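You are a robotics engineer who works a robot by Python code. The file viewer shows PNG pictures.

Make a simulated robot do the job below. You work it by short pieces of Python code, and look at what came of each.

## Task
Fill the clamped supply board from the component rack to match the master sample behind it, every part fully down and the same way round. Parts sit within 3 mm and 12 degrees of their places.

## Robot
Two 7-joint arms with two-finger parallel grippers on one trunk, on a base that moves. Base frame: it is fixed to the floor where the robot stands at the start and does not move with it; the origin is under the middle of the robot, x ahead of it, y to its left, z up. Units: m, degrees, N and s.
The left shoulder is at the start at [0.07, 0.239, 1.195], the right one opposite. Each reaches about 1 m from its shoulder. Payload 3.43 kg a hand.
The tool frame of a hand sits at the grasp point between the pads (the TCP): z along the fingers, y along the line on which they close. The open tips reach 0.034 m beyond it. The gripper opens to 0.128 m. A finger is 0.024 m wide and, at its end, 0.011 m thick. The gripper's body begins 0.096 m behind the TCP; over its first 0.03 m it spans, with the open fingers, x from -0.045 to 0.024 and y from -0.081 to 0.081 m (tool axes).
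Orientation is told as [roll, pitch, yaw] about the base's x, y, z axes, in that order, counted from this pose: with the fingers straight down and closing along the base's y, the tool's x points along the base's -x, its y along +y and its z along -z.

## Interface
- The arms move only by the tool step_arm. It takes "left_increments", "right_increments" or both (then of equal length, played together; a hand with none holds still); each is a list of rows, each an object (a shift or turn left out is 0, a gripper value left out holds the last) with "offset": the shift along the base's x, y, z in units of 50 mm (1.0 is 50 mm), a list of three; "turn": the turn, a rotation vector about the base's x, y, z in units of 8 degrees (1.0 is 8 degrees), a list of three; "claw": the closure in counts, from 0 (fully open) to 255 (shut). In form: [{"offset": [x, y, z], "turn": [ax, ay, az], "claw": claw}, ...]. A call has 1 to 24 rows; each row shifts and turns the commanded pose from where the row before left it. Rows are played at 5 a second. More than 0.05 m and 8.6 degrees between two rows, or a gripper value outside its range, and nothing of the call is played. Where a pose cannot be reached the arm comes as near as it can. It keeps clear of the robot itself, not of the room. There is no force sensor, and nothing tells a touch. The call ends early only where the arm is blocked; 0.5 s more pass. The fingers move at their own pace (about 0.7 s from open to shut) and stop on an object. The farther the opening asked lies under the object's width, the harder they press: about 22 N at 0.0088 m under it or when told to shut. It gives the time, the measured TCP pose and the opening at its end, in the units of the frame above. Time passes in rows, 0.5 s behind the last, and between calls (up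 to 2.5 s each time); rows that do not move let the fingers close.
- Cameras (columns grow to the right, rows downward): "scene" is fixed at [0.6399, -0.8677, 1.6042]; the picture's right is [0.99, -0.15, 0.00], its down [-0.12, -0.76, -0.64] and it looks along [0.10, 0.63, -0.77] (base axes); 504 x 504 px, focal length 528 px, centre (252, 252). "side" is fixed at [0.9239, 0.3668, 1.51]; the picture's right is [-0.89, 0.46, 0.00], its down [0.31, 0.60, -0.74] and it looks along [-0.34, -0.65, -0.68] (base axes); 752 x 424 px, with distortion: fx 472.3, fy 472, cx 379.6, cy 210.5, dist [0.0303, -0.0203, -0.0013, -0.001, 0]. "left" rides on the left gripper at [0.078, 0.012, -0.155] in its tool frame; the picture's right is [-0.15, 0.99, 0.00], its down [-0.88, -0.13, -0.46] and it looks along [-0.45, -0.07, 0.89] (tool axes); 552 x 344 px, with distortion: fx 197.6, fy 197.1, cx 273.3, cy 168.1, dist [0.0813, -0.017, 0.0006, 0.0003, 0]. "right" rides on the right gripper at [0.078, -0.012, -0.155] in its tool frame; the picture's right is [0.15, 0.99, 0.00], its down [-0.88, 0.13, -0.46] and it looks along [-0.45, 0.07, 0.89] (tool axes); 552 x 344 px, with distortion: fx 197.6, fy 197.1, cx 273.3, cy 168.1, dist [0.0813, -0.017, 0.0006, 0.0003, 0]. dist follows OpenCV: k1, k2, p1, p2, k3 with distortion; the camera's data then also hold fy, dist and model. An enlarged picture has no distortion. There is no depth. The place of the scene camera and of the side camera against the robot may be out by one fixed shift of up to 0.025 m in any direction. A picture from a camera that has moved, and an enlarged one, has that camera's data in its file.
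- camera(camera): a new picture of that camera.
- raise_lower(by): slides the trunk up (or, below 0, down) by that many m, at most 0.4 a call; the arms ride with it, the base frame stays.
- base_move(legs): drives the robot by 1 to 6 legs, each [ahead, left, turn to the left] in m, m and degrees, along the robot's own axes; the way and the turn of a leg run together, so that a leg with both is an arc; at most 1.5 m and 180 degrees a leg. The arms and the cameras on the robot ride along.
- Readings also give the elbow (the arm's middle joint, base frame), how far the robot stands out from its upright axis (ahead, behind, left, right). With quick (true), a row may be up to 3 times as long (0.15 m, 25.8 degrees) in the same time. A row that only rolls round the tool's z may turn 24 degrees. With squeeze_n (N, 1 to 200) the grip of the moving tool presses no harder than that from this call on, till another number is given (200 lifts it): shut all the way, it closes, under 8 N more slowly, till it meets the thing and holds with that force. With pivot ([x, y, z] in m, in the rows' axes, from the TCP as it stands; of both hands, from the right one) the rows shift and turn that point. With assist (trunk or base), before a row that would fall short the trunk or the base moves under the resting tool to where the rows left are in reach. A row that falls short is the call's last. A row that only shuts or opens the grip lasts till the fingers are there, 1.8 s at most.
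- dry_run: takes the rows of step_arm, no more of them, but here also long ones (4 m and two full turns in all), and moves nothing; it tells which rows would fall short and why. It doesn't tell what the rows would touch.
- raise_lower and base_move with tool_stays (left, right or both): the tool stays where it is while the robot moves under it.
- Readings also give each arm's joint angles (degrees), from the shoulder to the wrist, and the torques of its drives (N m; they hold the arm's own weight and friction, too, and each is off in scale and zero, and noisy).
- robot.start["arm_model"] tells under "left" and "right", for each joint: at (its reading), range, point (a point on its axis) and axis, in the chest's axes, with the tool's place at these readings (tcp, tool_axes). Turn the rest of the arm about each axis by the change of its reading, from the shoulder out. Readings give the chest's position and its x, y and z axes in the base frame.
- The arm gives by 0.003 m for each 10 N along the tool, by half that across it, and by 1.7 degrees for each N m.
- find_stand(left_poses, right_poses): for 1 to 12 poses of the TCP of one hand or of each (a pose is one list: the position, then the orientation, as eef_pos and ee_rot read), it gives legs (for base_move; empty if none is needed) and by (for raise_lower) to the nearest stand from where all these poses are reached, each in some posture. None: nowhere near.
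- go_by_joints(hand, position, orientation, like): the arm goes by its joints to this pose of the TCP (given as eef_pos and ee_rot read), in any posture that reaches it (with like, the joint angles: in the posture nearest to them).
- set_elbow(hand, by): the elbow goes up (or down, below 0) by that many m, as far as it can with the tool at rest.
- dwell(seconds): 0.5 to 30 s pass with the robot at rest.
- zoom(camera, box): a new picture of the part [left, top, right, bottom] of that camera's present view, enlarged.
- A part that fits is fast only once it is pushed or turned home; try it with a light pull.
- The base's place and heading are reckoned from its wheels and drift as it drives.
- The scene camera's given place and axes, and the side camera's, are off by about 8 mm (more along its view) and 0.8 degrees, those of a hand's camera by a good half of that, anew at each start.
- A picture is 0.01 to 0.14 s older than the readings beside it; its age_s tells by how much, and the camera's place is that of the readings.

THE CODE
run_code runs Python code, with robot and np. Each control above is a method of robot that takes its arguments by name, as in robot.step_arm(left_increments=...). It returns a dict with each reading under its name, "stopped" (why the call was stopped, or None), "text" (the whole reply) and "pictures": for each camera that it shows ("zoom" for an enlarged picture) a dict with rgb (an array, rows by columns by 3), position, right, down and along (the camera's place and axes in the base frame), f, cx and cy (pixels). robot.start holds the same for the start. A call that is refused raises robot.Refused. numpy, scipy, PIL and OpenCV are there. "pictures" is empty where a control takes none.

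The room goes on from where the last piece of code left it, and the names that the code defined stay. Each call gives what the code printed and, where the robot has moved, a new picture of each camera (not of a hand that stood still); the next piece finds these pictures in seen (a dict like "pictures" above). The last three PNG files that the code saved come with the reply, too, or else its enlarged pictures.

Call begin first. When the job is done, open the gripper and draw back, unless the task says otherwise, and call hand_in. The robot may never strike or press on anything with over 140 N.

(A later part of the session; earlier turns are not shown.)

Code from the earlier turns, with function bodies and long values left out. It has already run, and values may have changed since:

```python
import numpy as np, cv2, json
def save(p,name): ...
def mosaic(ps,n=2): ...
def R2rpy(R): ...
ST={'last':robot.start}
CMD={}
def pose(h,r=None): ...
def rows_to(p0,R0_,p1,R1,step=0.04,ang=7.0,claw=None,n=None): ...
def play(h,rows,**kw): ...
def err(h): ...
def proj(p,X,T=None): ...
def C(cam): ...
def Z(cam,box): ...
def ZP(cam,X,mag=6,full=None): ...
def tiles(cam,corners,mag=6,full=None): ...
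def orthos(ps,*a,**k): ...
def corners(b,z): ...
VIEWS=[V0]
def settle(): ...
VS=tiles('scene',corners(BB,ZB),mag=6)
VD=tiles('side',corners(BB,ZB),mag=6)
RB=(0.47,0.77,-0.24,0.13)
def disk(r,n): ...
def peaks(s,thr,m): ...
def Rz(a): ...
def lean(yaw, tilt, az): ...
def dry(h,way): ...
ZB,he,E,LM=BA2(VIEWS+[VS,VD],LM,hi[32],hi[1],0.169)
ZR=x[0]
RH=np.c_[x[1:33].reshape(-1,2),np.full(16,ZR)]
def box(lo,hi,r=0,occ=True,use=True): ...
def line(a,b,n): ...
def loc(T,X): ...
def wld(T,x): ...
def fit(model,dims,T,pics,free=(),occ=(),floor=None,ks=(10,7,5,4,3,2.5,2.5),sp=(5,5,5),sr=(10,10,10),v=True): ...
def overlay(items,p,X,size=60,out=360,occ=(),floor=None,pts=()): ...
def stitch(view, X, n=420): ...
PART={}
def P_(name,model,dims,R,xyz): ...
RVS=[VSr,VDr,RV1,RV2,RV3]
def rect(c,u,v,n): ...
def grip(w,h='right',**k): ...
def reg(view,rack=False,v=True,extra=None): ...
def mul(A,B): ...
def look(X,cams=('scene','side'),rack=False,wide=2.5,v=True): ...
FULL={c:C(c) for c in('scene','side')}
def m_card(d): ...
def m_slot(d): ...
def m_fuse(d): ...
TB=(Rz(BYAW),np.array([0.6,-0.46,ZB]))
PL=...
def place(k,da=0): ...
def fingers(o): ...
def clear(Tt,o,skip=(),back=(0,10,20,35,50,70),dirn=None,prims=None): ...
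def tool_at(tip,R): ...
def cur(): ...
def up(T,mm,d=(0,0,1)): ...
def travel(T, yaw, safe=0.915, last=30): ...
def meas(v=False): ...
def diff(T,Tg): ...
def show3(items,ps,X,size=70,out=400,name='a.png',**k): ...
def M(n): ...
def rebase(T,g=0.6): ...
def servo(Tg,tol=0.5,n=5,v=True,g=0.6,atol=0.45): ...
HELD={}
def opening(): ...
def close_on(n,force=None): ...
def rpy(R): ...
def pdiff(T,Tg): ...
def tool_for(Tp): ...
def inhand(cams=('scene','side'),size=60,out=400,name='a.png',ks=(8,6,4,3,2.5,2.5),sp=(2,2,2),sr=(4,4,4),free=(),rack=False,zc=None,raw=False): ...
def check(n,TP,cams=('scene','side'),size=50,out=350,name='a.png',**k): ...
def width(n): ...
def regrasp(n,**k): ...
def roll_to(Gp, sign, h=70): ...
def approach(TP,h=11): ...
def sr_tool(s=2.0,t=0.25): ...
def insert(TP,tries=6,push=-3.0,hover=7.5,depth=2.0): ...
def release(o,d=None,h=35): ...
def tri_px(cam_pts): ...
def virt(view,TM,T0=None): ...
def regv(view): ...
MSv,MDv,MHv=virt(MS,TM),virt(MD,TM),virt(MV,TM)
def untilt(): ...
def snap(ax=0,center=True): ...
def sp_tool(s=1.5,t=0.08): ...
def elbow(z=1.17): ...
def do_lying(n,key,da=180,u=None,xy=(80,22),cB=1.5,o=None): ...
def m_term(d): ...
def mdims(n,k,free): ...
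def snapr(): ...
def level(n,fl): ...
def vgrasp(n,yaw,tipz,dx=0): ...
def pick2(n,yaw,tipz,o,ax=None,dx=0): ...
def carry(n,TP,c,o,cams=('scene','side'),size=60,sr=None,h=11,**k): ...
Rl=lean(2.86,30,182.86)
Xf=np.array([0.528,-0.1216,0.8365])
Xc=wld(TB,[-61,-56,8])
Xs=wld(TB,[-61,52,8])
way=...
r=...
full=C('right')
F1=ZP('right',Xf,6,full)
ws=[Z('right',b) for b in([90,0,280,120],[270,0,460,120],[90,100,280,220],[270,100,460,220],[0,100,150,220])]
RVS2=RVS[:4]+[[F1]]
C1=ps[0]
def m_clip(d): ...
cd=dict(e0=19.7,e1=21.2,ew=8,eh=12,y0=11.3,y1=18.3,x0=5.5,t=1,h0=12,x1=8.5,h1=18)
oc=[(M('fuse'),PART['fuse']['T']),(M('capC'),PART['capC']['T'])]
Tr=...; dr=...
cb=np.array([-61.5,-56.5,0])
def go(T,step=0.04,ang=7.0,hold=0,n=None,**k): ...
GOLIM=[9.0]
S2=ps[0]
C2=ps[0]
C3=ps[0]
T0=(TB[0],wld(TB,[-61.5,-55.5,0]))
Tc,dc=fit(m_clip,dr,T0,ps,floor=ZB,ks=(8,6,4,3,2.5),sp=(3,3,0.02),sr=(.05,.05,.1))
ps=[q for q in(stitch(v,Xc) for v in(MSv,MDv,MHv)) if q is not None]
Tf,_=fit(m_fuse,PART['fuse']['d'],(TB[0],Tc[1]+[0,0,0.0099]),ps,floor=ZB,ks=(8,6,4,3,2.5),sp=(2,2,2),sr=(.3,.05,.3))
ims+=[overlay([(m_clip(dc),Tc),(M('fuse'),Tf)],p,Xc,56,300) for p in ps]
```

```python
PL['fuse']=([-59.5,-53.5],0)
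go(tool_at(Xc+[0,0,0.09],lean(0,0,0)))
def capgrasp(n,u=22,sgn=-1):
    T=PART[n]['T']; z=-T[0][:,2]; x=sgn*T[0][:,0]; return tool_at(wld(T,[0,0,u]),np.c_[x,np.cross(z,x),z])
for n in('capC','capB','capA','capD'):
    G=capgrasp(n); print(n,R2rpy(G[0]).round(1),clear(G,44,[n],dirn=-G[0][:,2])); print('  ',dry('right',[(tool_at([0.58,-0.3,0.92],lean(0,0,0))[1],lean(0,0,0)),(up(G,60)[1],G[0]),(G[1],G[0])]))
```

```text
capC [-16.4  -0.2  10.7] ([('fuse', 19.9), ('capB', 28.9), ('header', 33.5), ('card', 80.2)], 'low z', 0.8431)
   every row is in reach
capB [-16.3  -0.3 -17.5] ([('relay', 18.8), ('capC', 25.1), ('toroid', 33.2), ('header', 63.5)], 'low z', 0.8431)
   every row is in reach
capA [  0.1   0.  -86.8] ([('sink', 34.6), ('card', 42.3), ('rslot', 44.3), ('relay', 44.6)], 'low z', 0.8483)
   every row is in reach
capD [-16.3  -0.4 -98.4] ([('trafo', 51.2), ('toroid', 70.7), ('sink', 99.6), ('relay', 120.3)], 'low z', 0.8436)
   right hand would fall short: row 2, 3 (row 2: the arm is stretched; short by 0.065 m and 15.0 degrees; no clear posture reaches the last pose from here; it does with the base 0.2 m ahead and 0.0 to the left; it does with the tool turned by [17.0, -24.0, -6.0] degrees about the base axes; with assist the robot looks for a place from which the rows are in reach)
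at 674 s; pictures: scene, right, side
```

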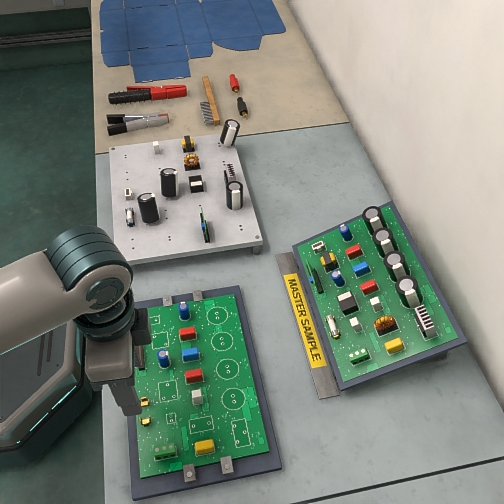

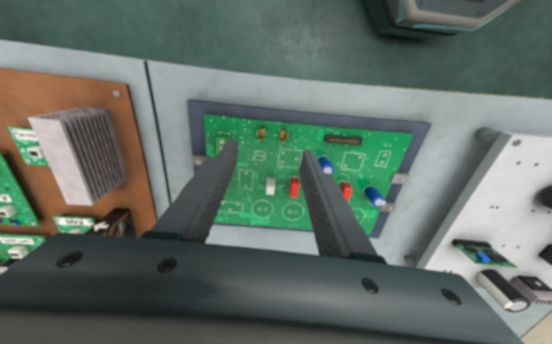

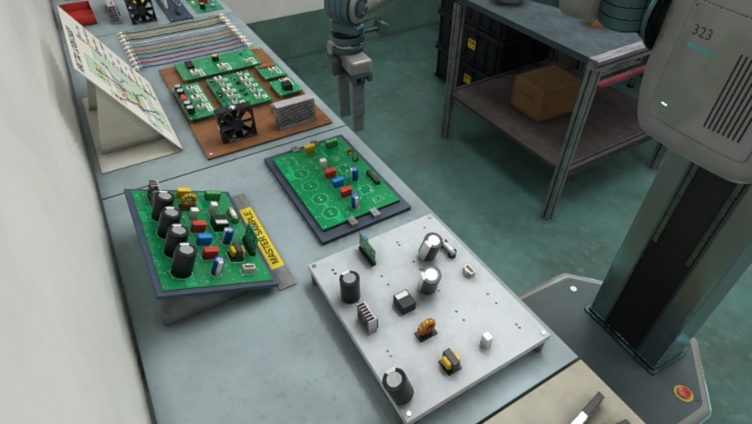

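```python
def pick_ax(n,G,yaw,o,d=None,hh=42,lift=14):
    d=-G[0][:,2] if d is None else d; print(n,'clear',clear(G,o,[n],dirn=d))
    if abs(o-opening())>3.2: grip(o/1000)
    r=travel(up(G,hh,d),yaw,last=5); T=meas(); print(' above',*diff(T,cur()),r['right_joint angles']); rebase(T,0.8)
    go(up(G,hh-4,d),step=0.004,hold=1); rebase(meas(),0.5); go(up(G,4,d),step=0.005,hold=2); rebase(meas(),0.6); go(G,step=0.002,hold=2); servo(G,n=4,tol=0.6)
    close_on(n); go(up(G,lift),step=0.002,hold=1); print(' lifted',opening())
n='capC'; G=capgrasp(n); pick_ax(n,G,10.7,45); snapr()
TP=place('cap4'); carry(n,TP,-90,44,size=75,sr=(2,0.4,4))
```

```text
capC clear ([('fuse', 19.9), ('capB', 28.6), ('header', 33.1), ('card', 80.1)], 'low z', 0.8429)
 above [-1.69 -0.71  0.58] [-0.01  0.25  0.18] [92.3, 22.0, -97.5, 106.2, -94.7, 98.6, -106.9]
 servo 0 [-0.28  0.57 -0.21] [-0.19 -0.11  0.16]
 closed 34.1 in hand [ 0.2 -0.5 55.5]
 lifted 34.1
 place yaw -87 ([('whiteL', 16.4), ('redB', 30.5), ('yellow', 53.1), ('blueF', 68.7)], 'low z', 0.8225)
 reg n 35 / 35 dev mm [ 0.17 -0.16  0.36] deg [0.03 0.02 0.01]
 fit n 356 inl 0.89 pos [ 0.6809 -0.5124  0.8118] rpy [  0.3   0.3 -87.4] sd [0.08 0.07 0.21 0.05 0.07 0.06] {}
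 in hand [ 0.2  -0.06 55.32] change [ 0.04  0.02 -0.18] [-0.1  0.2  0.2]
(array([-0.37,  1.19, 11.23]), array([ 0.27, -0.25, -0.29]))
at 696 s; pictures: scene, right, side, a.png
```

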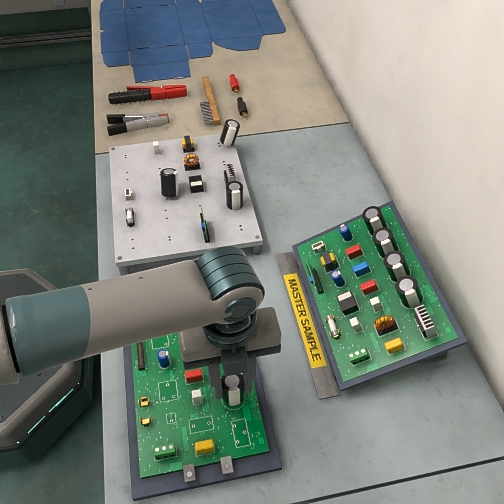

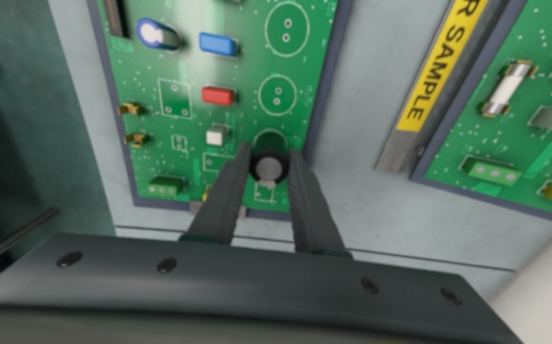

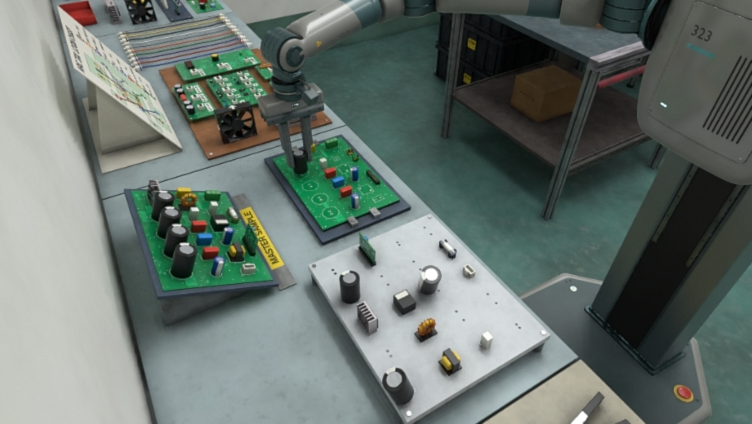

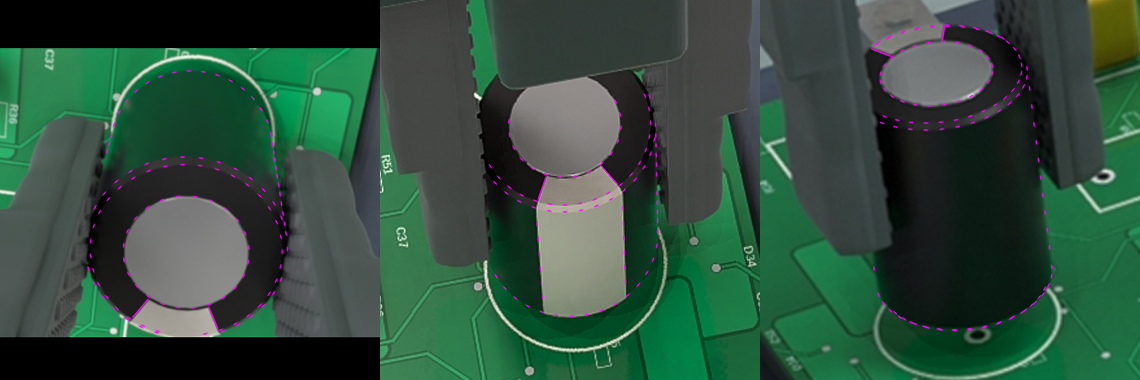

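```python
ok=insert(TP,tries=4); assert ok
release(44,h=45); check(n,TP,size=75,out=300,name='c.png',sr=(1,1,4)); go(up(cur(),30)); elbow()
P_('rclip',m_clip,dict(dr,h0=15.3,x0=5.9,t=1.6,h1=15.4),*Tr); P_('bclip',m_clip,dict(dr,h0=15.3,x0=5.9,t=1.6,h1=15.4),*place('fuse'))
for k in('rclip','bclip'): PART[k]['d']['h']=15
PART['fuse']['T']=(Rz(2.86),np.array([0.5282,-0.1216,ZR+0.0099]))
Rf=lean(-87.14,45,-87.14)
def corner_at(X,R,side=-1): return tool_at(np.array(X)-side*R[:,0]*0.012,R)
G=corner_at(PART['fuse']['T'][1]+[0,0,-0.0036],Rf)
print(clear(G,20,['fuse'],back=(0,2,5,10,20)),clear(G,9.5,['fuse'],back=(0,2,5,10,20)))
Gb=corner_at(place('fuse')[1]+[0,0,0.0063],Rf); print(clear(Gb,20,['fuse'],back=(0,2,5,10,20)))
print(dry('right',[(up(G,70)[1],lean(-87,0,0)),(up(G,70)[1],G[0]),(G[1],G[0])]))
```

```text
servo 4 [ 0.46  0.31 -0.47] [-0.15  0.09 -0.26]
 at depth 2.0 -> [ 0.36 -0.05  2.47] [-0.19  0.15 -0.26]
 push 0 [0.34 0.16 0.24] [-0.13  0.11 -0.25]
 push -3.0 [-0.   -0.07  0.11] [-0.12  0.06 -0.25]
 push 0 [-0.02 -0.06  0.12] [-0.12  0.06 -0.24]
 check capC [ 0.04 -0.24 -0.01] [-0.31 -0.05 -0.2 ]
([('rclip', 2.6), ('header', 38.7), ('capB', 57.4), ('card', 68.7)], 'low z', 0.8329) ([('rclip', 1.4), ('header', 38.5), ('capB', 61.9), ('card', 68.7)], 'low z', 0.8329)
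([('bclip', 2.9), ('term', 32.1), ('redB', 52.9), ('whiteL', 53.6)], 'low z', 0.8069)
every row is in reach
at 709 s; pictures: scene, right, side, c.png
```

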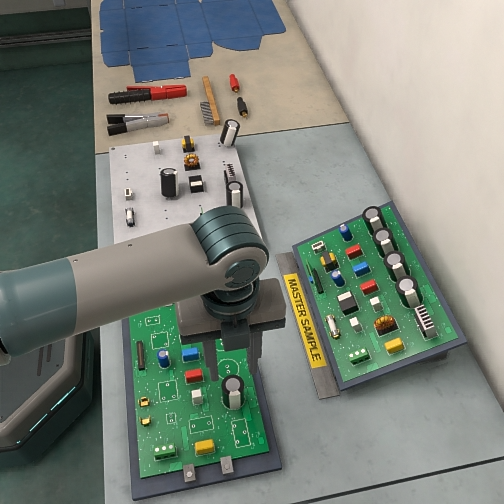

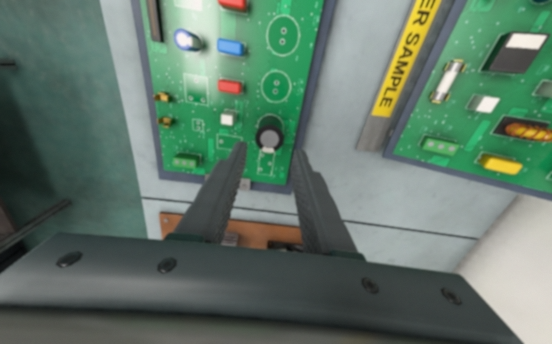

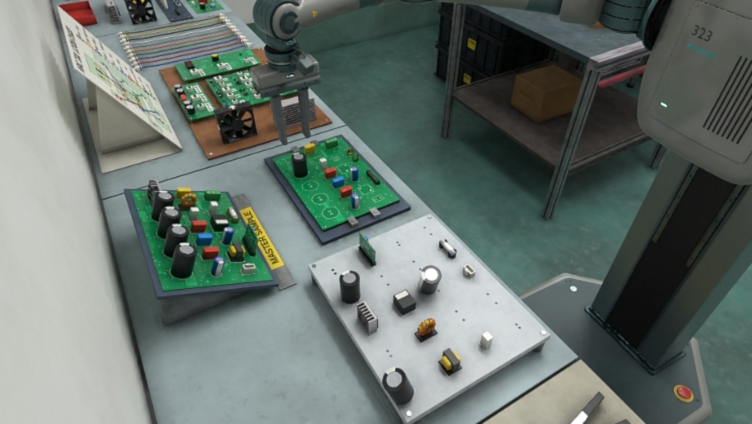

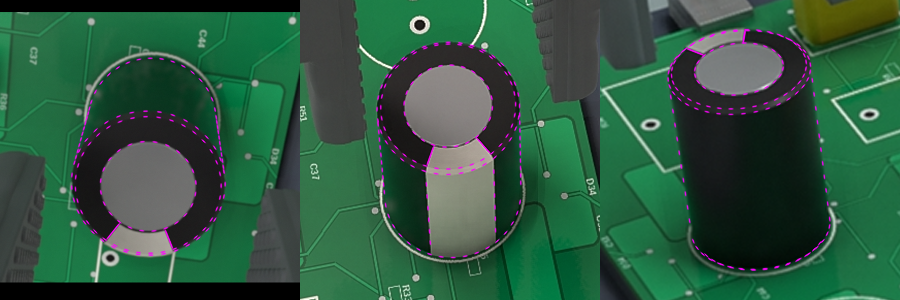

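```python
def more_holes():
    global RH
    found=[]
    for cam in('scene','side'):
        v=tiles(cam,corners(RB,ZR),mag=6,full=FULL[cam]); im,m=orthos(v,*RB,ZR,res=0.0002); g=im.astype(np.float32).mean(2)
        T=cv2.GaussianBlur(-0.25*disk(2.5/0.2,15)-disk(1.4/0.2,15),(0,0),1.3); s=np.pad(cv2.matchTemplate(g,T,cv2.TM_CCOEFF_NORMED),15)
        pk=peaks(s,0.82,m); found.append(np.c_[RB[1]-pk[:,0]*0.0002,RB[3]-pk[:,1]*0.0002])
    for a in found[0]:
        d=np.linalg.norm(found[1]-a,axis=1)
        if d.min()<0.0006 and np.linalg.norm(RH[:,:2]-a,axis=1).min()>0.002: RH=np.vstack([RH,np.r_[(a+found[1][d.argmin()])/2,ZR]]); print('new hole',RH[-1])
more_holes()
n='fuse'; G=corner_at(PART['fuse']['T'][1]+[0,0,-0.0033],Rf); grip(0.022)
r=travel(G,-87,last=22); print(r['right_joint angles']); T=meas(True); rebase(T,0.85); go(up(G,14),step=0.004,hold=2); rebase(meas(),0.6); go(up(G,4),step=0.003,hold=2); servo(up(G,4),n=3)
go(G,step=0.001,hold=2); T=servo(G,n=4,tol=0.5)
X=PART['fuse']['T'][1]; ps,TT,w=look(X,rack=True); show3([(M('fuse'),PART['fuse']['T']),(fingers(22)[:4:2],T)],ps,X,60,400)
```

```text
new hole [ 0.6677 -0.1034  0.8266]
new hole [0.5914 0.0216 0.8266]
[69.3, 54.6, -83.9, 112.2, -73.0, 49.8, -48.7]
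 reg n 15 / 15 dev mm [0.4  0.38 0.68] deg [ 0.   -0.05  0.06]
 servo 1 [ 0.41 -0.27 -0.29] [ 0.08 -0.04 -0.01]
 servo 3 [-0.43 -0.27 -0.3 ] [ 0.1  -0.05 -0.  ]
 reg n 3 / 3 dev mm [-0.59  0.77 -0.33] deg [ 0.01  0.01 -0.02]
at 721 s; pictures: scene, right, side, a.png
```

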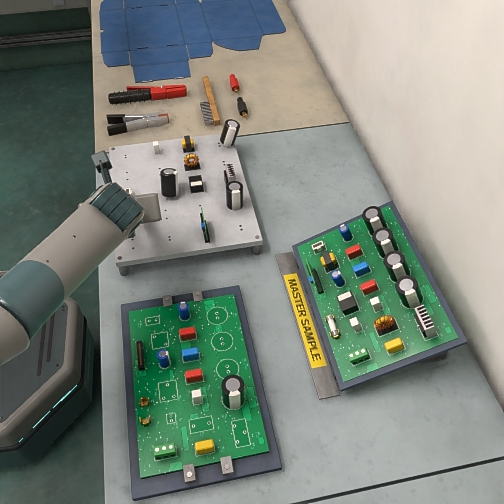

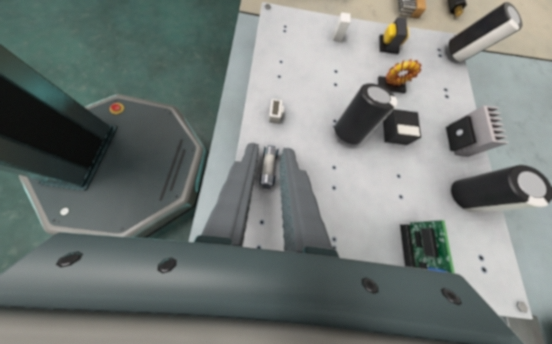

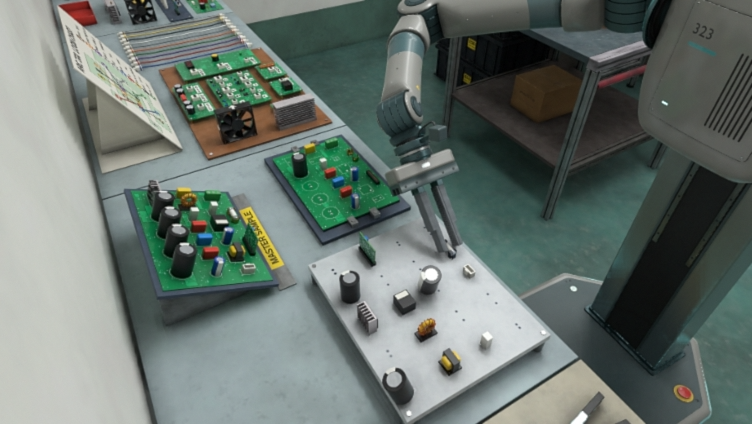

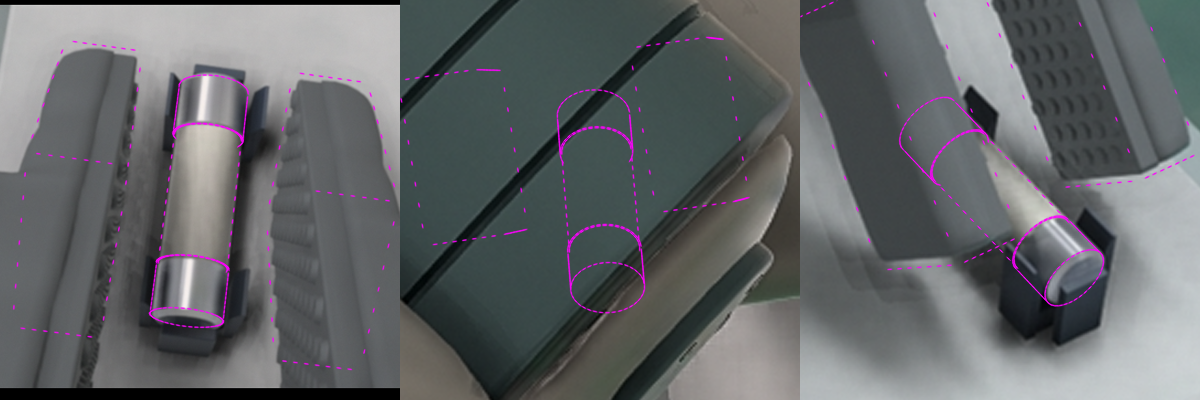

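```python
G=up(G,-0.6); go(G,step=0.001,hold=2); T=servo(G,n=3,tol=0.6)
close_on('fuse'); go(up(G,12),step=0.001,hold=1); print(opening())
HELD['T'][1][1]=-0.00008
T,TT=inhand(cams=('side',),size=60,rack=True,zc=0,sr=(4,0.05,0.5),sp=sp_tool(),raw=True,out=350); print(T[1],rpy(T[0]))
```

```text
servo 0 [-0.41  0.05 -0.2 ] [ 0.11 -0.06 -0.  ]
 closed 9.1 in hand [-9.1 -0.1 30.4]
9.1
 reg n 3 / 3 dev mm [ 0.69  0.46 -0.14] deg [ 0.01 -0.   -0.03]
 fit n 178 inl 0.73 pos [ 0.5283 -0.1213  0.8479] rpy [ 1.8 -0.   2.6] sd [0.45 0.05 0.16 0.04 0.06 0.13] {}
 in hand [-8.81 -0.13 31.13] change [ 0.31 -0.05  0.68] [-0.2  1.8  0.1]
[ 0.5283 -0.1213  0.8479] [ 1.8 -0.   2.6]
at 725 s; pictures: scene, right, side, a.png
```

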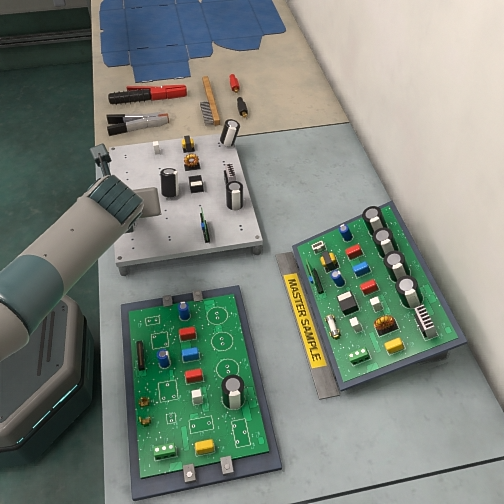

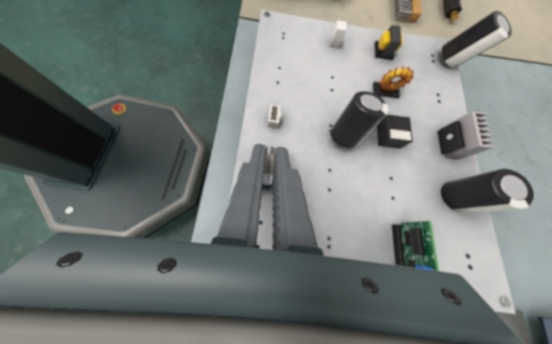

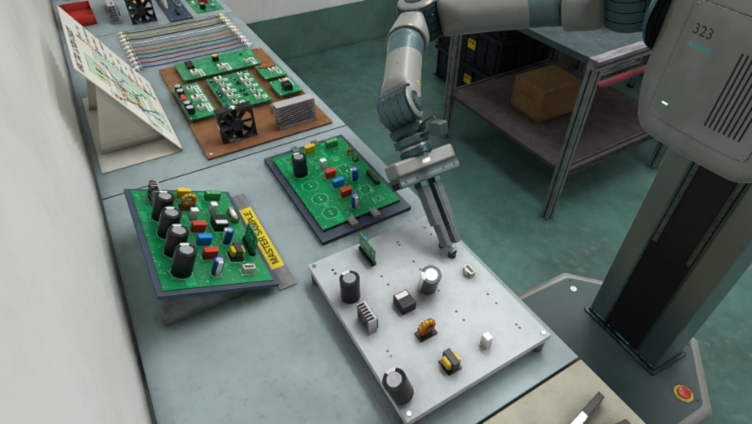

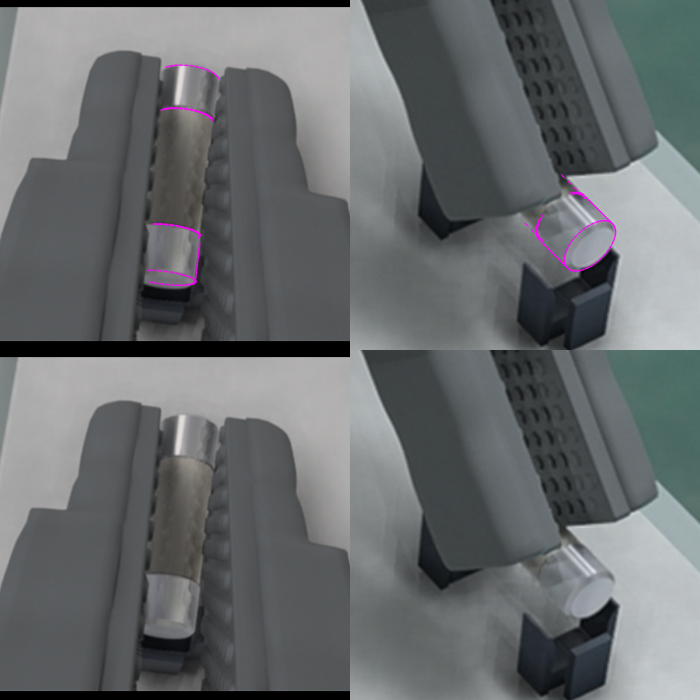

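```python
TP=(place('fuse')[0],place('fuse')[1]+[0,0,0.0099]); Gp=tool_for(TP); print(R2rpy(Gp[0]),clear(Gp,20,['fuse'],back=(0,2,5,10,20)))
travel(Gp,-87,safe=0.90,last=40); rebase(meas(),0.85); approach(TP,15)
T,TT=inhand(cams=('side',),size=60,zc=0,sr=(3,0.05,0.5),sp=sp_tool(),out=350,name='b.png'); print(pdiff(T,TP))
Gp=tool_for(TP); go(up(Gp,12.5),step=0.002,hold=2); servo(up(Gp,12.5),tol=0.35)
for dz in(9,6.5,4,2,0):
    go(up(Gp,dz),step=0.001,hold=2); TT=meas(); e,a=pdiff(mul(TT,HELD['T']),TP); print(dz,e,a)
    if e[2]>dz+2: break
T,TT=inhand(cams=('side',),size=60,zc=0,sr=(4,0.05,0.5),sp=sp_tool(),out=400,raw=True); print(pdiff(T,TP))
```

```text
[ -0.1234  42.6924 -86.9911] ([('bclip', 2.7), ('term', 33.4), ('redB', 52.7), ('whiteL', 53.2)], 'low z', 0.8065)
 reg n 50 / 50 dev mm [ 1.   -0.19 -0.57] deg [-0.07 -0.05  0.  ]
 fit n 199 inl 0.85 pos [ 0.543  -0.5173  0.8251] rpy [-1.   0.1  2.8] sd [0.45 0.05 0.16 0.04 0.06 0.14] {}
 in hand [-8.75 -0.15 31.05] change [ 0.06 -0.03 -0.07] [ 0.  -0.9  0.1]
(array([-0.26, -0.88, 14.64]), array([-0.97,  0.1 , -0.09]))
 servo 2 [ 0.19 -0.17  0.02] [ 0.12 -0.08 -0.08]
9 [0.32 0.26 9.2 ] [ 0.12 -0.08 -0.08]
6.5 [ 0.14 -0.18  7.27] [ 0.13 -0.04 -0.07]
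4 [ 0.12 -0.26  4.86] [-0.15  0.22  0.05]
2 [ 0.11 -0.34  4.39] [-0.11  0.29  0.08]
 reg n 41 / 45 dev mm [ 0.4   0.96 -0.69] deg [ 0.   -0.07 -0.04]
 fit n 154 inl 0.79 pos [ 0.5434 -0.5166  0.8146] rpy [0.7 0.3 3.1] sd [0.49 0.05 0.27 0.06 0.08 0.15] {}
 in hand [-8.84 -0.17 31.31] change [-0.09 -0.02  0.25] [ 0.1  0.8 -0.2]
(array([ 0.14, -0.24,  4.15]), array([0.74, 0.25, 0.28]))
at 739 s; pictures: scene, right, side, b.png, a.png
```

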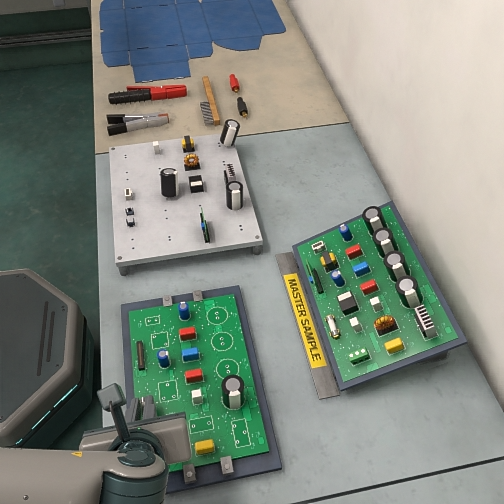

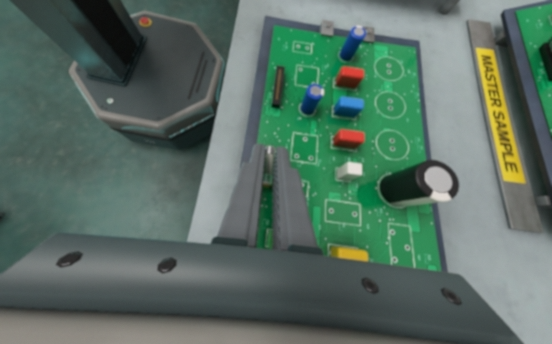

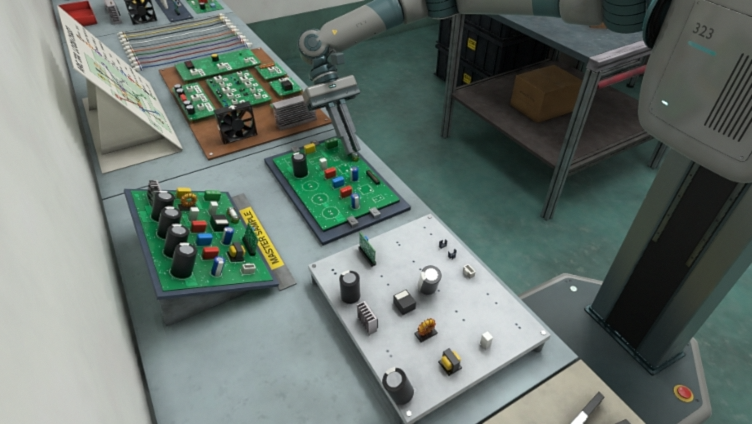

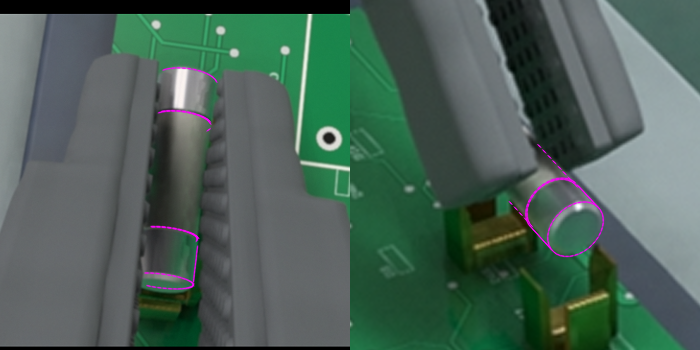

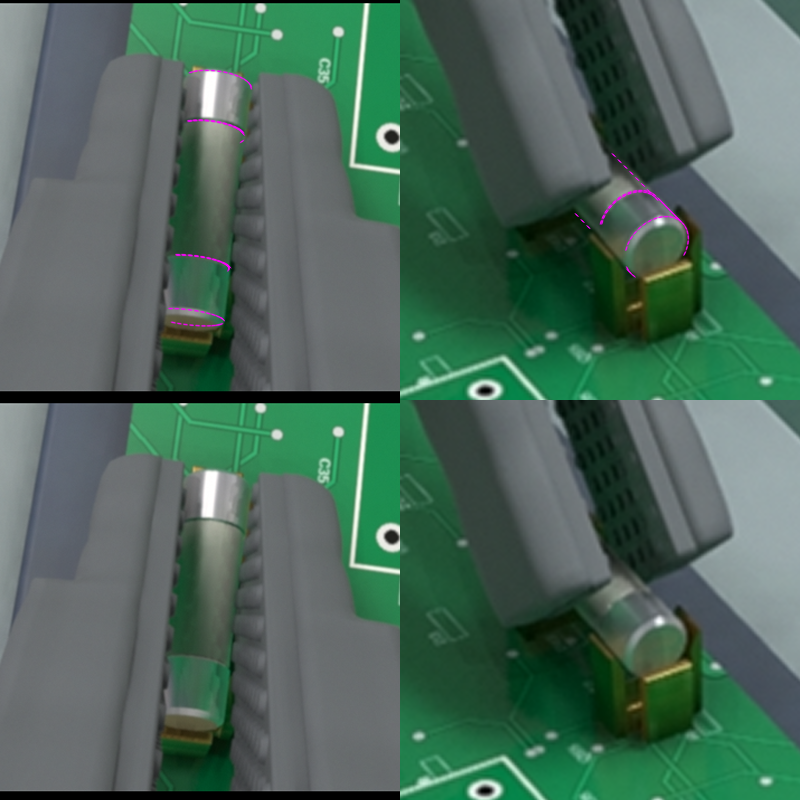

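```python
GOLIM[0]=14
for dz in(0,-2,-4):
    r=go(up(Gp,dz),step=0.001,hold=2); TT=meas(); e,a=pdiff(mul(TT,HELD['T']),TP); print(dz,e,a,opening(),r['right_joint torques'][:4])
    if e[2]<0.8: break
T,TT=inhand(cams=('side',),size=60,zc=0,sr=(4,0.05,0.5),sp=sp_tool(),out=400); print(pdiff(T,TP))
```

```text
0 [ 0.12 -0.27  3.33] [0.77 0.16 0.22] 9.1 [16.69, 10.05, 4.15, 1.04]
-2 [ 0.09 -0.25  2.82] [0.9  0.17 0.27] 9.1 [15.32, 10.35, 3.67, -0.02]
-4 [ 0.08 -0.25 -0.03] [0.87 0.16 0.26] 9.1 [15.39, 10.65, 3.83, 0.14]
 reg n 40 / 42 dev mm [ 0.56  0.38 -0.61] deg [-0.03 -0.05  0.04]
 fit n 135 inl 0.78 pos [ 0.5434 -0.5166  0.8103] rpy [1.2 0.1 3.3] sd [0.52 0.05 0.25 0.06 0.08 0.16] {}
 in hand [-8.88 -0.19 31.42] change [-0.03 -0.02  0.12] [ 0.1  0.3 -0.1]
(array([ 0.11, -0.18, -0.17]), array([1.18, 0.13, 0.41]))
at 742 s; pictures: scene, right, side, a.png
```

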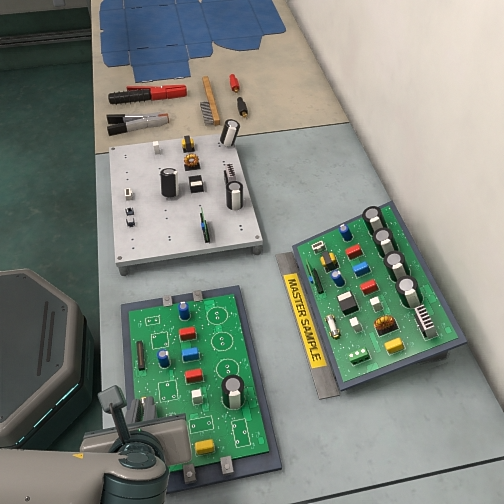

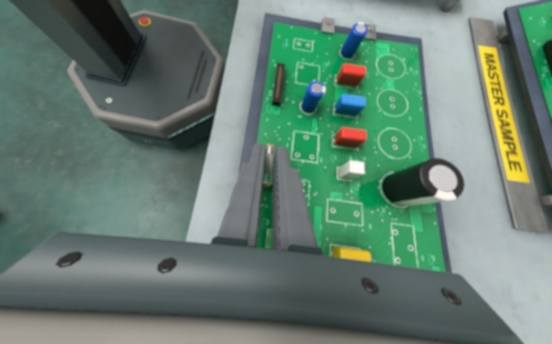

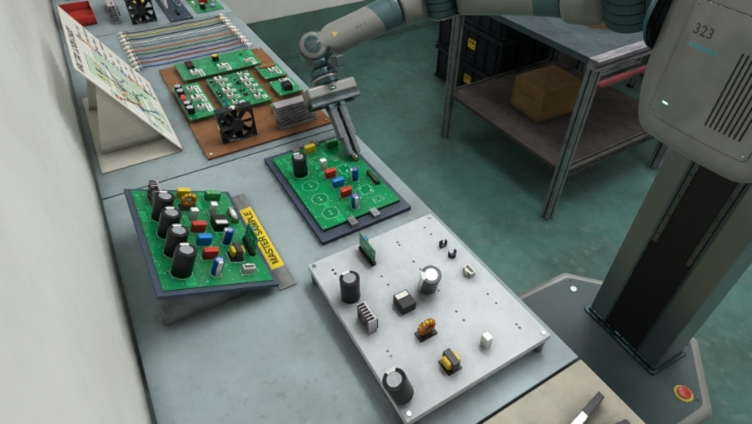

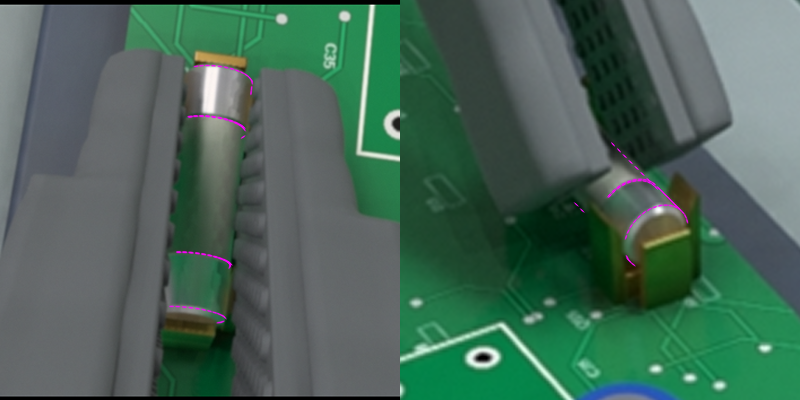

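```python
go(up(Gp,-0.3),step=0.001,hold=2); GOLIM[0]=9; release(22,h=45)
X=TP[1]; ps,TT,w=look(X,('side',),v=False); occ=[(fingers(22)[:-1],TT),(M('bclip'),PART['bclip']['T'])]
T,_=fit(m_fuse,PART['fuse']['d'],TP,ps,occ=occ,ks=(4,3,2.5,2.5),sp=(1,1,1),sr=(2,.05,1)); PART['fuse']['T']=T; print('fuse',*pdiff(T,TP)); show3([(M('fuse'),T)],ps,X,60,350,'c.png',occ=occ)
untilt(); elbow()
def m_slot2(d): return m_slot(d)+rect([0,0,d['h']],[d['sa']/2,0,0],[0,d['sb']/2,0],[0,0,1])
ps=[stitch(VS,Xs),stitch(VD,Xs),S2,stitch(VIEWS[1],Xs),stitch(VIEWS[6],Xs)]
Ts_,ds=fit(m_slot2,dict(a=9.5,b=51.4,h=8.5,sa=2.6,sb=42),(TB[0],wld(TB,[-59.5,52.5,0])),ps,'a b h sa sb'.split(),floor=ZB,ks=(10,8,6,4,3,2.5),sp=(3,3,0.02),sr=(.05,.05,.1)); print(loc(TB,Ts_[1]))
ims=[overlay([(m_slot2(ds),Ts_)],p,Xs,70,300) for p in ps]
Xm=wld(TB,[-59.5,52.5,22]); ps=[q for q in(stitch(v,Xm) for v in(MSv,MDv,MHv)) if q is not None]
PART['card']['d'].update(z0=9)
Tm,dm=fit(m_card,PART['card']['d'],Ts_,ps,floor=ZB,ks=(8,6,4,3,2.5),sp=(2,2,3),sr=(.2,.2,.2)); print('master card',loc(TB,Tm[1]))
ims+=[overlay([(m_card(dm),Tm),(m_slot(ds),Ts_)],p,Xm,80,300) for p in ps]
save(mosaic(ims,5),'a.png'); print(PART['card']['d'],PART['card']['T'][1],rpy(PART['card']['T'][0]))
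```

```text
fit n 284 inl 0.77 pos [ 0.5435 -0.517   0.811 ] rpy [-1.4  0.1  2.9] sd [0.32 0.05 0.18 0.04 0.04 0.09] {}
fuse [ 0.19 -0.57  0.57] [-1.36  0.07  0.06]
 fit n 351 inl 0.42 pos [ 0.5381 -0.4117  0.8006] rpy [-0.  -0.   2.9] sd [0.05 0.05 0.08 0.03 0.08 0.02] {'a': 9.7, 'b': 51.24, 'h': 9.39, 'sa': 2.5, 'sb': 42.42}
[-59.372   51.3408  -0.0005]
 fit n 230 inl 0.41 pos [ 0.538  -0.4119  0.8   ] rpy [0.  0.  2.8] sd [0.16 0.15 0.14 0.1  0.12 0.13] {}
master card [-59.5666  51.1037  -0.5494]
{'t': np.float64(1.9471022619317813), 'w': np.float64(55.320321200798645), 'z0': 9, 'h': np.float64(43.39690099983239), 'bt': np.float64(5.8163042712481685), 'by0': np.float64(-17.857518767056472), 'by1': np.float64(-8.417594561160463), 'bz0': np.float64(29.35678301427398), 'bz1': np.float64(38.50952849134925), 'kt': 3, 'ky0': 0, 'ky1': 20, 'kz0': 28, 'kz1': 38} [ 0.6719 -0.1799  0.8266] [-0.9 -2.   3. ]
at 749 s; pictures: scene, right, side, c.png, a.png
```

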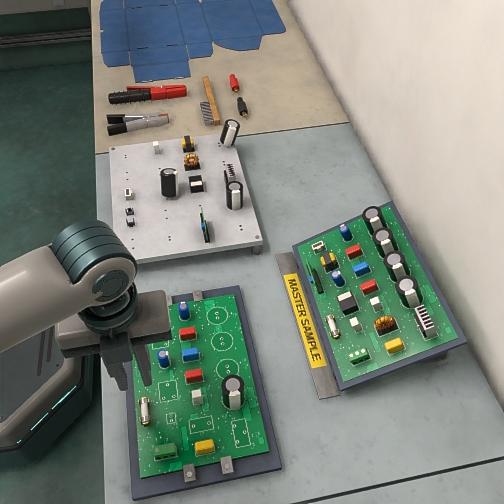

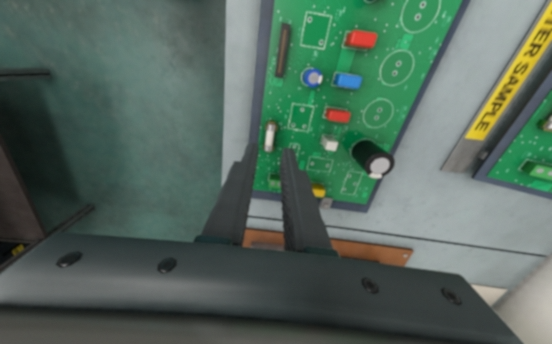

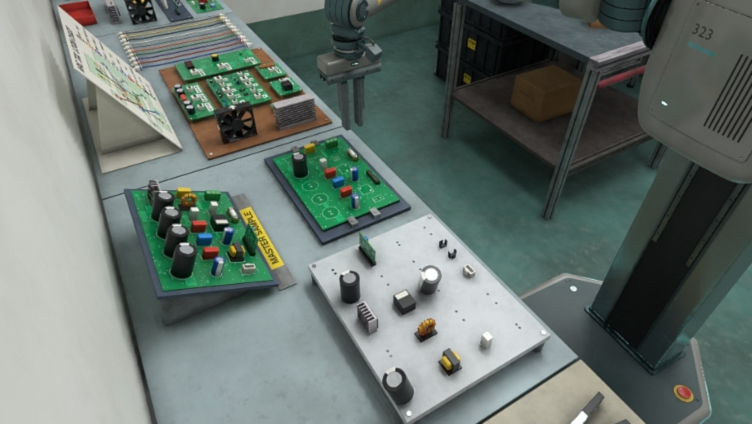

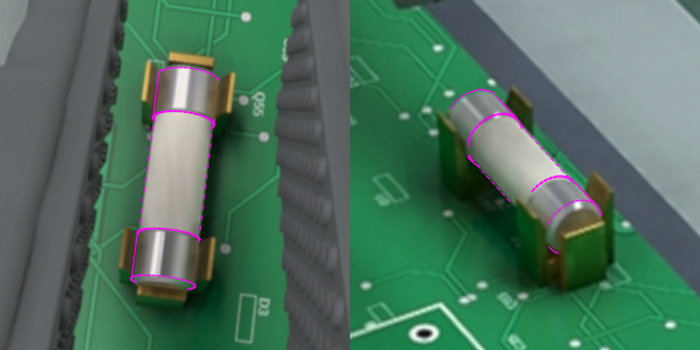

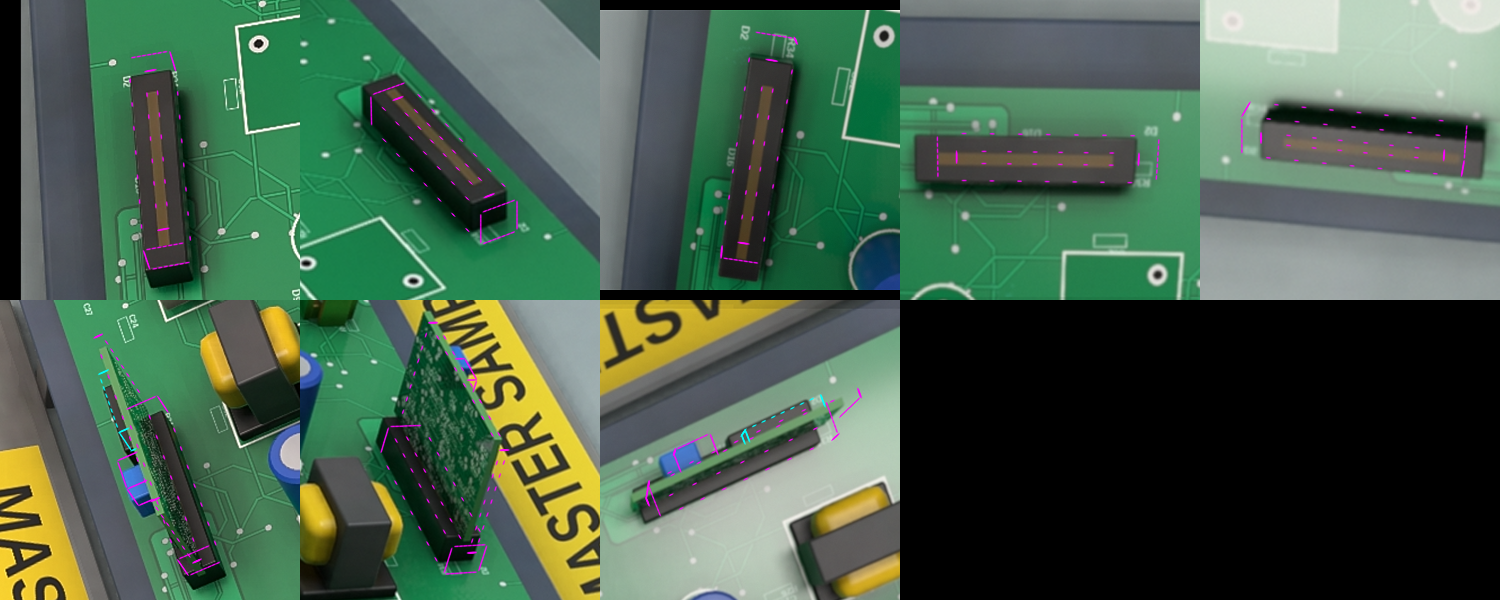

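```python
ps=[stitch(VS,Xs),stitch(VD,Xs),S2,stitch(VIEWS[1],Xs),stitch(VIEWS[6],Xs)]
Ts_,ds=fit(m_slot2,dict(a=9.5,b=51.4,h=9,sa=2.6,sb=42),(TB[0],wld(TB,[-59.5,46.5,0])),ps,'a b h sa sb'.split(),floor=ZB,ks=(6,4,3,2.5),sp=(3,3,0.02),sr=(.05,.05,.1)); print(loc(TB,Ts_[1]))
ims=[overlay([(m_slot2(ds),Ts_)],p,Xs,70,300) for p in ps[:2]]
Xm=wld(TB,[-59.5,46.5,22]); ps=[q for q in(stitch(v,Xm) for v in(MSv,MDv,MHv)) if q is not None]
Tm,dm=fit(m_card,PART['card']['d'],Ts_,ps,floor=ZB,ks=(6,4,3,2.5),sp=(2,2,3),sr=(.2,.2,.2)); print('master card',loc(TB,Tm[1]))
ims+=[overlay([(m_card(dm),Tm),(m_slot(ds),Ts_)],p,Xm,80,300) for p in ps]; save(mosaic(ims,5),'a.png')
Xk=np.array([0.672,-0.18,0.852]); T1=tool_at([0.635,-0.182,0.885],lean(2.86,32,182.86)); print(clear(T1,60,back=(0,)))
grip(0.06); travel(T1,0,safe=0.90,last=0); settle(); full=C('right'); K1=ZP('right',Xk,6,full); ws=[Z('right',b) for b in([90,0,280,120],[270,0,460,120],[90,100,280,220],[270,100,460,220],[0,100,150,220])]; reg([K1]+ws,True)
# front view of the card plane
T=PART['card']['T']; ys,zs_=np.meshgrid(np.arange(32,-32,-0.1),np.arange(48,-4,-0.1)); P=wld(T,np.stack([np.full_like(ys,-1.0),ys,zs_],-1)); uv=proj(K1,P).astype(np.float32)
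im=cv2.remap(K1['rgb'],uv[...,0],uv[...,1],cv2.INTER_CUBIC)
for z in range(0,50,5): cv2.putText(im,str(z),(0,int((48-z)*10)+4),0,0.4,(255,255,0),1); cv2.line(im,(20,int((48-z)*10)),(35,int((48-z)*10)),(255,255,0))
save(im,'b.png')
```

```text
fit n 351 inl 0.68 pos [ 0.5383 -0.4165  0.8006] rpy [ 0.  -0.   2.9] sd [0.05 0.05 0.08 0.03 0.03 0.02] {'a': 9.63, 'b': 51.25, 'h': 9.14, 'sa': 2.5, 'sb': 40.9}
[-59.4154  46.4688   0.0002]
 fit n 232 inl 0.82 pos [ 0.5383 -0.4164  0.8004] rpy [-0.2  0.   2.8] sd [0.16 0.14 0.1  0.08 0.11 0.08] {}
master card [-59.4883  46.6547  -0.1366]
([('card', 32.3), ('rslot', 59.3), ('capB', 69.8), ('capA', 83.7)], 'low z', 0.8786)
 reg n 55 / 55 dev mm [-0.34  0.19  0.24] deg [-0.11 -0.03  0.08]
at 756 s; pictures: scene, right, side, a.png, b.png
```

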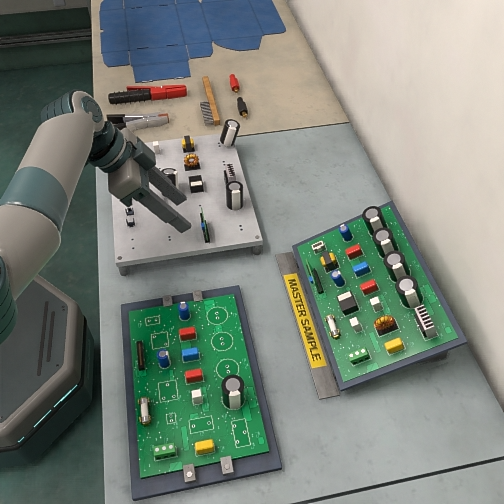

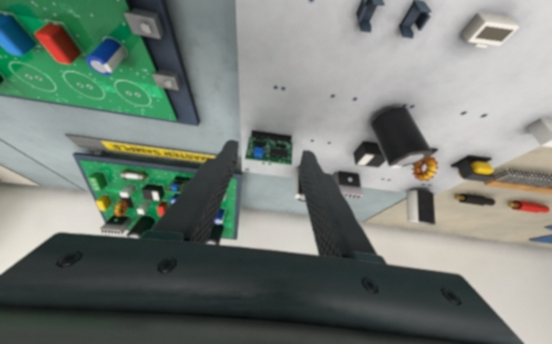

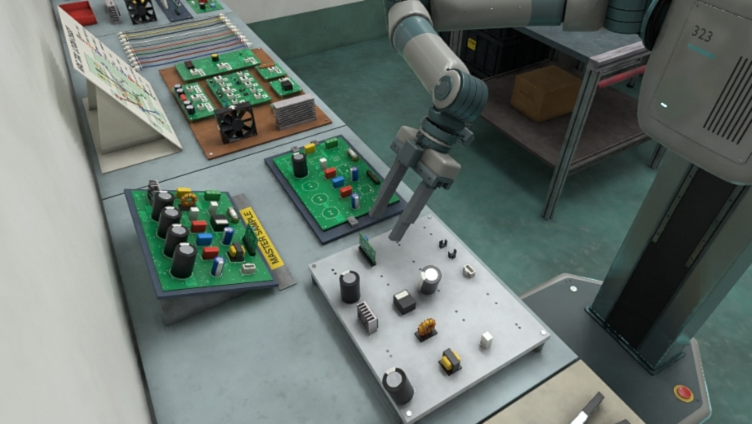

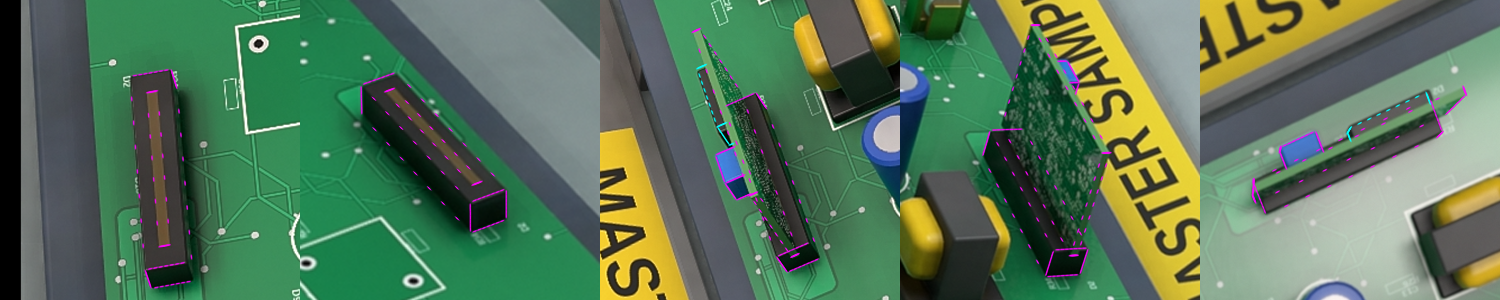

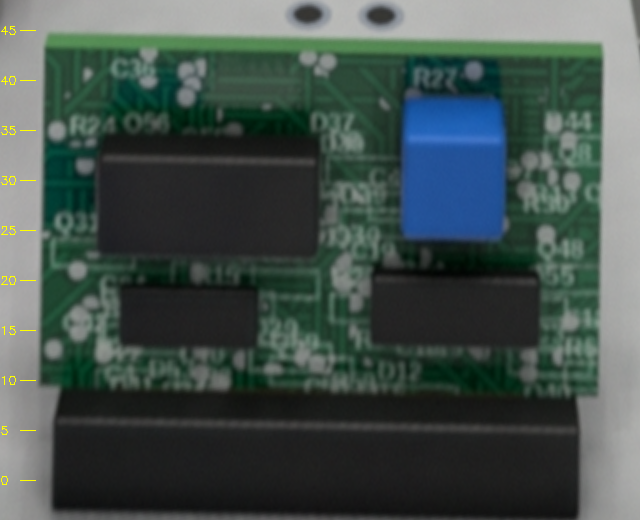

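```python
PL['card']=([-59.45,46.5],0); P_('bslot',m_slot,ds,*place('card'))
def m_card(d): return [box([-d['t']/2,-d['w']/2,d['z0']],[d['t']/2,d['w']/2,d['h']]),box([-d['t']/2-d['bt'],d['by0'],d['bz0']],[-d['t']/2,d['by1'],d['bz1']]),box([-d['t']/2-3.5,0.2,25],[-d['t']/2,22.2,34.8]),box([-d['t']/2,-20,d['tz']],[d['t']/2,20,d['z0']],use=False)]
PART['card']['m']=m_card; PART['card']['d'].update(z0=9.3,tz=2,bz0=28,by0=-18.1,by1=-8.3)
n='card'; PART[n]['T']=(Rz(2.86),np.array([0.6716,-0.1798,ZR]))
go(tool_at([0.63,-0.2,0.92],lean(0,0,0))); elbow()
G=tool_at(wld(PART[n]['T'],[0,5.5,35.5]),lean(-87.14,0,0)); pick_ax(n,G,-87,16,hh=18,lift=16); snap(0)
T,TT=inhand(size=80,rack=True,sr=(2,0.3,0.3),sp=sp_tool(),raw=True,out=400); print(T[1],rpy(T[0]))
```

```text
card clear ([('rslot', 27.2), ('capA', 52.4), ('capB', 93.7), ('relay', 98.3)], 'low z', 0.8621)
 above [0.6  0.24 0.2 ] [-0.17  0.35 -0.1 ] [86.2, 31.2, -88.3, 86.7, -93.2, 89.7, -37.2]
 servo 0 [-0.45 -0.02 -0.19] [ 0.05 -0.03 -0.11]
 closed 1.4 in hand [-5.3  0.4 68.9]
 lifted 1.4
 reg n 10 / 10 dev mm [-0.2   0.34 -0.97] deg [ 0.02 -0.01  0.05]
 fit n 165 inl 0.59 pos [ 0.6704 -0.1791  0.8432] rpy [0.9 0.1 2.8] sd [0.18 0.13 0.11 0.07 0.12 0.11] {}
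 in hand [-4.27 -0.02 68.18] change [ 1.01  0.06 -0.72] [0.  0.8 0. ]
[ 0.6704 -0.1791  0.8432] [0.9 0.1 2.8]
at 770 s; pictures: scene, right, side, a.png
```

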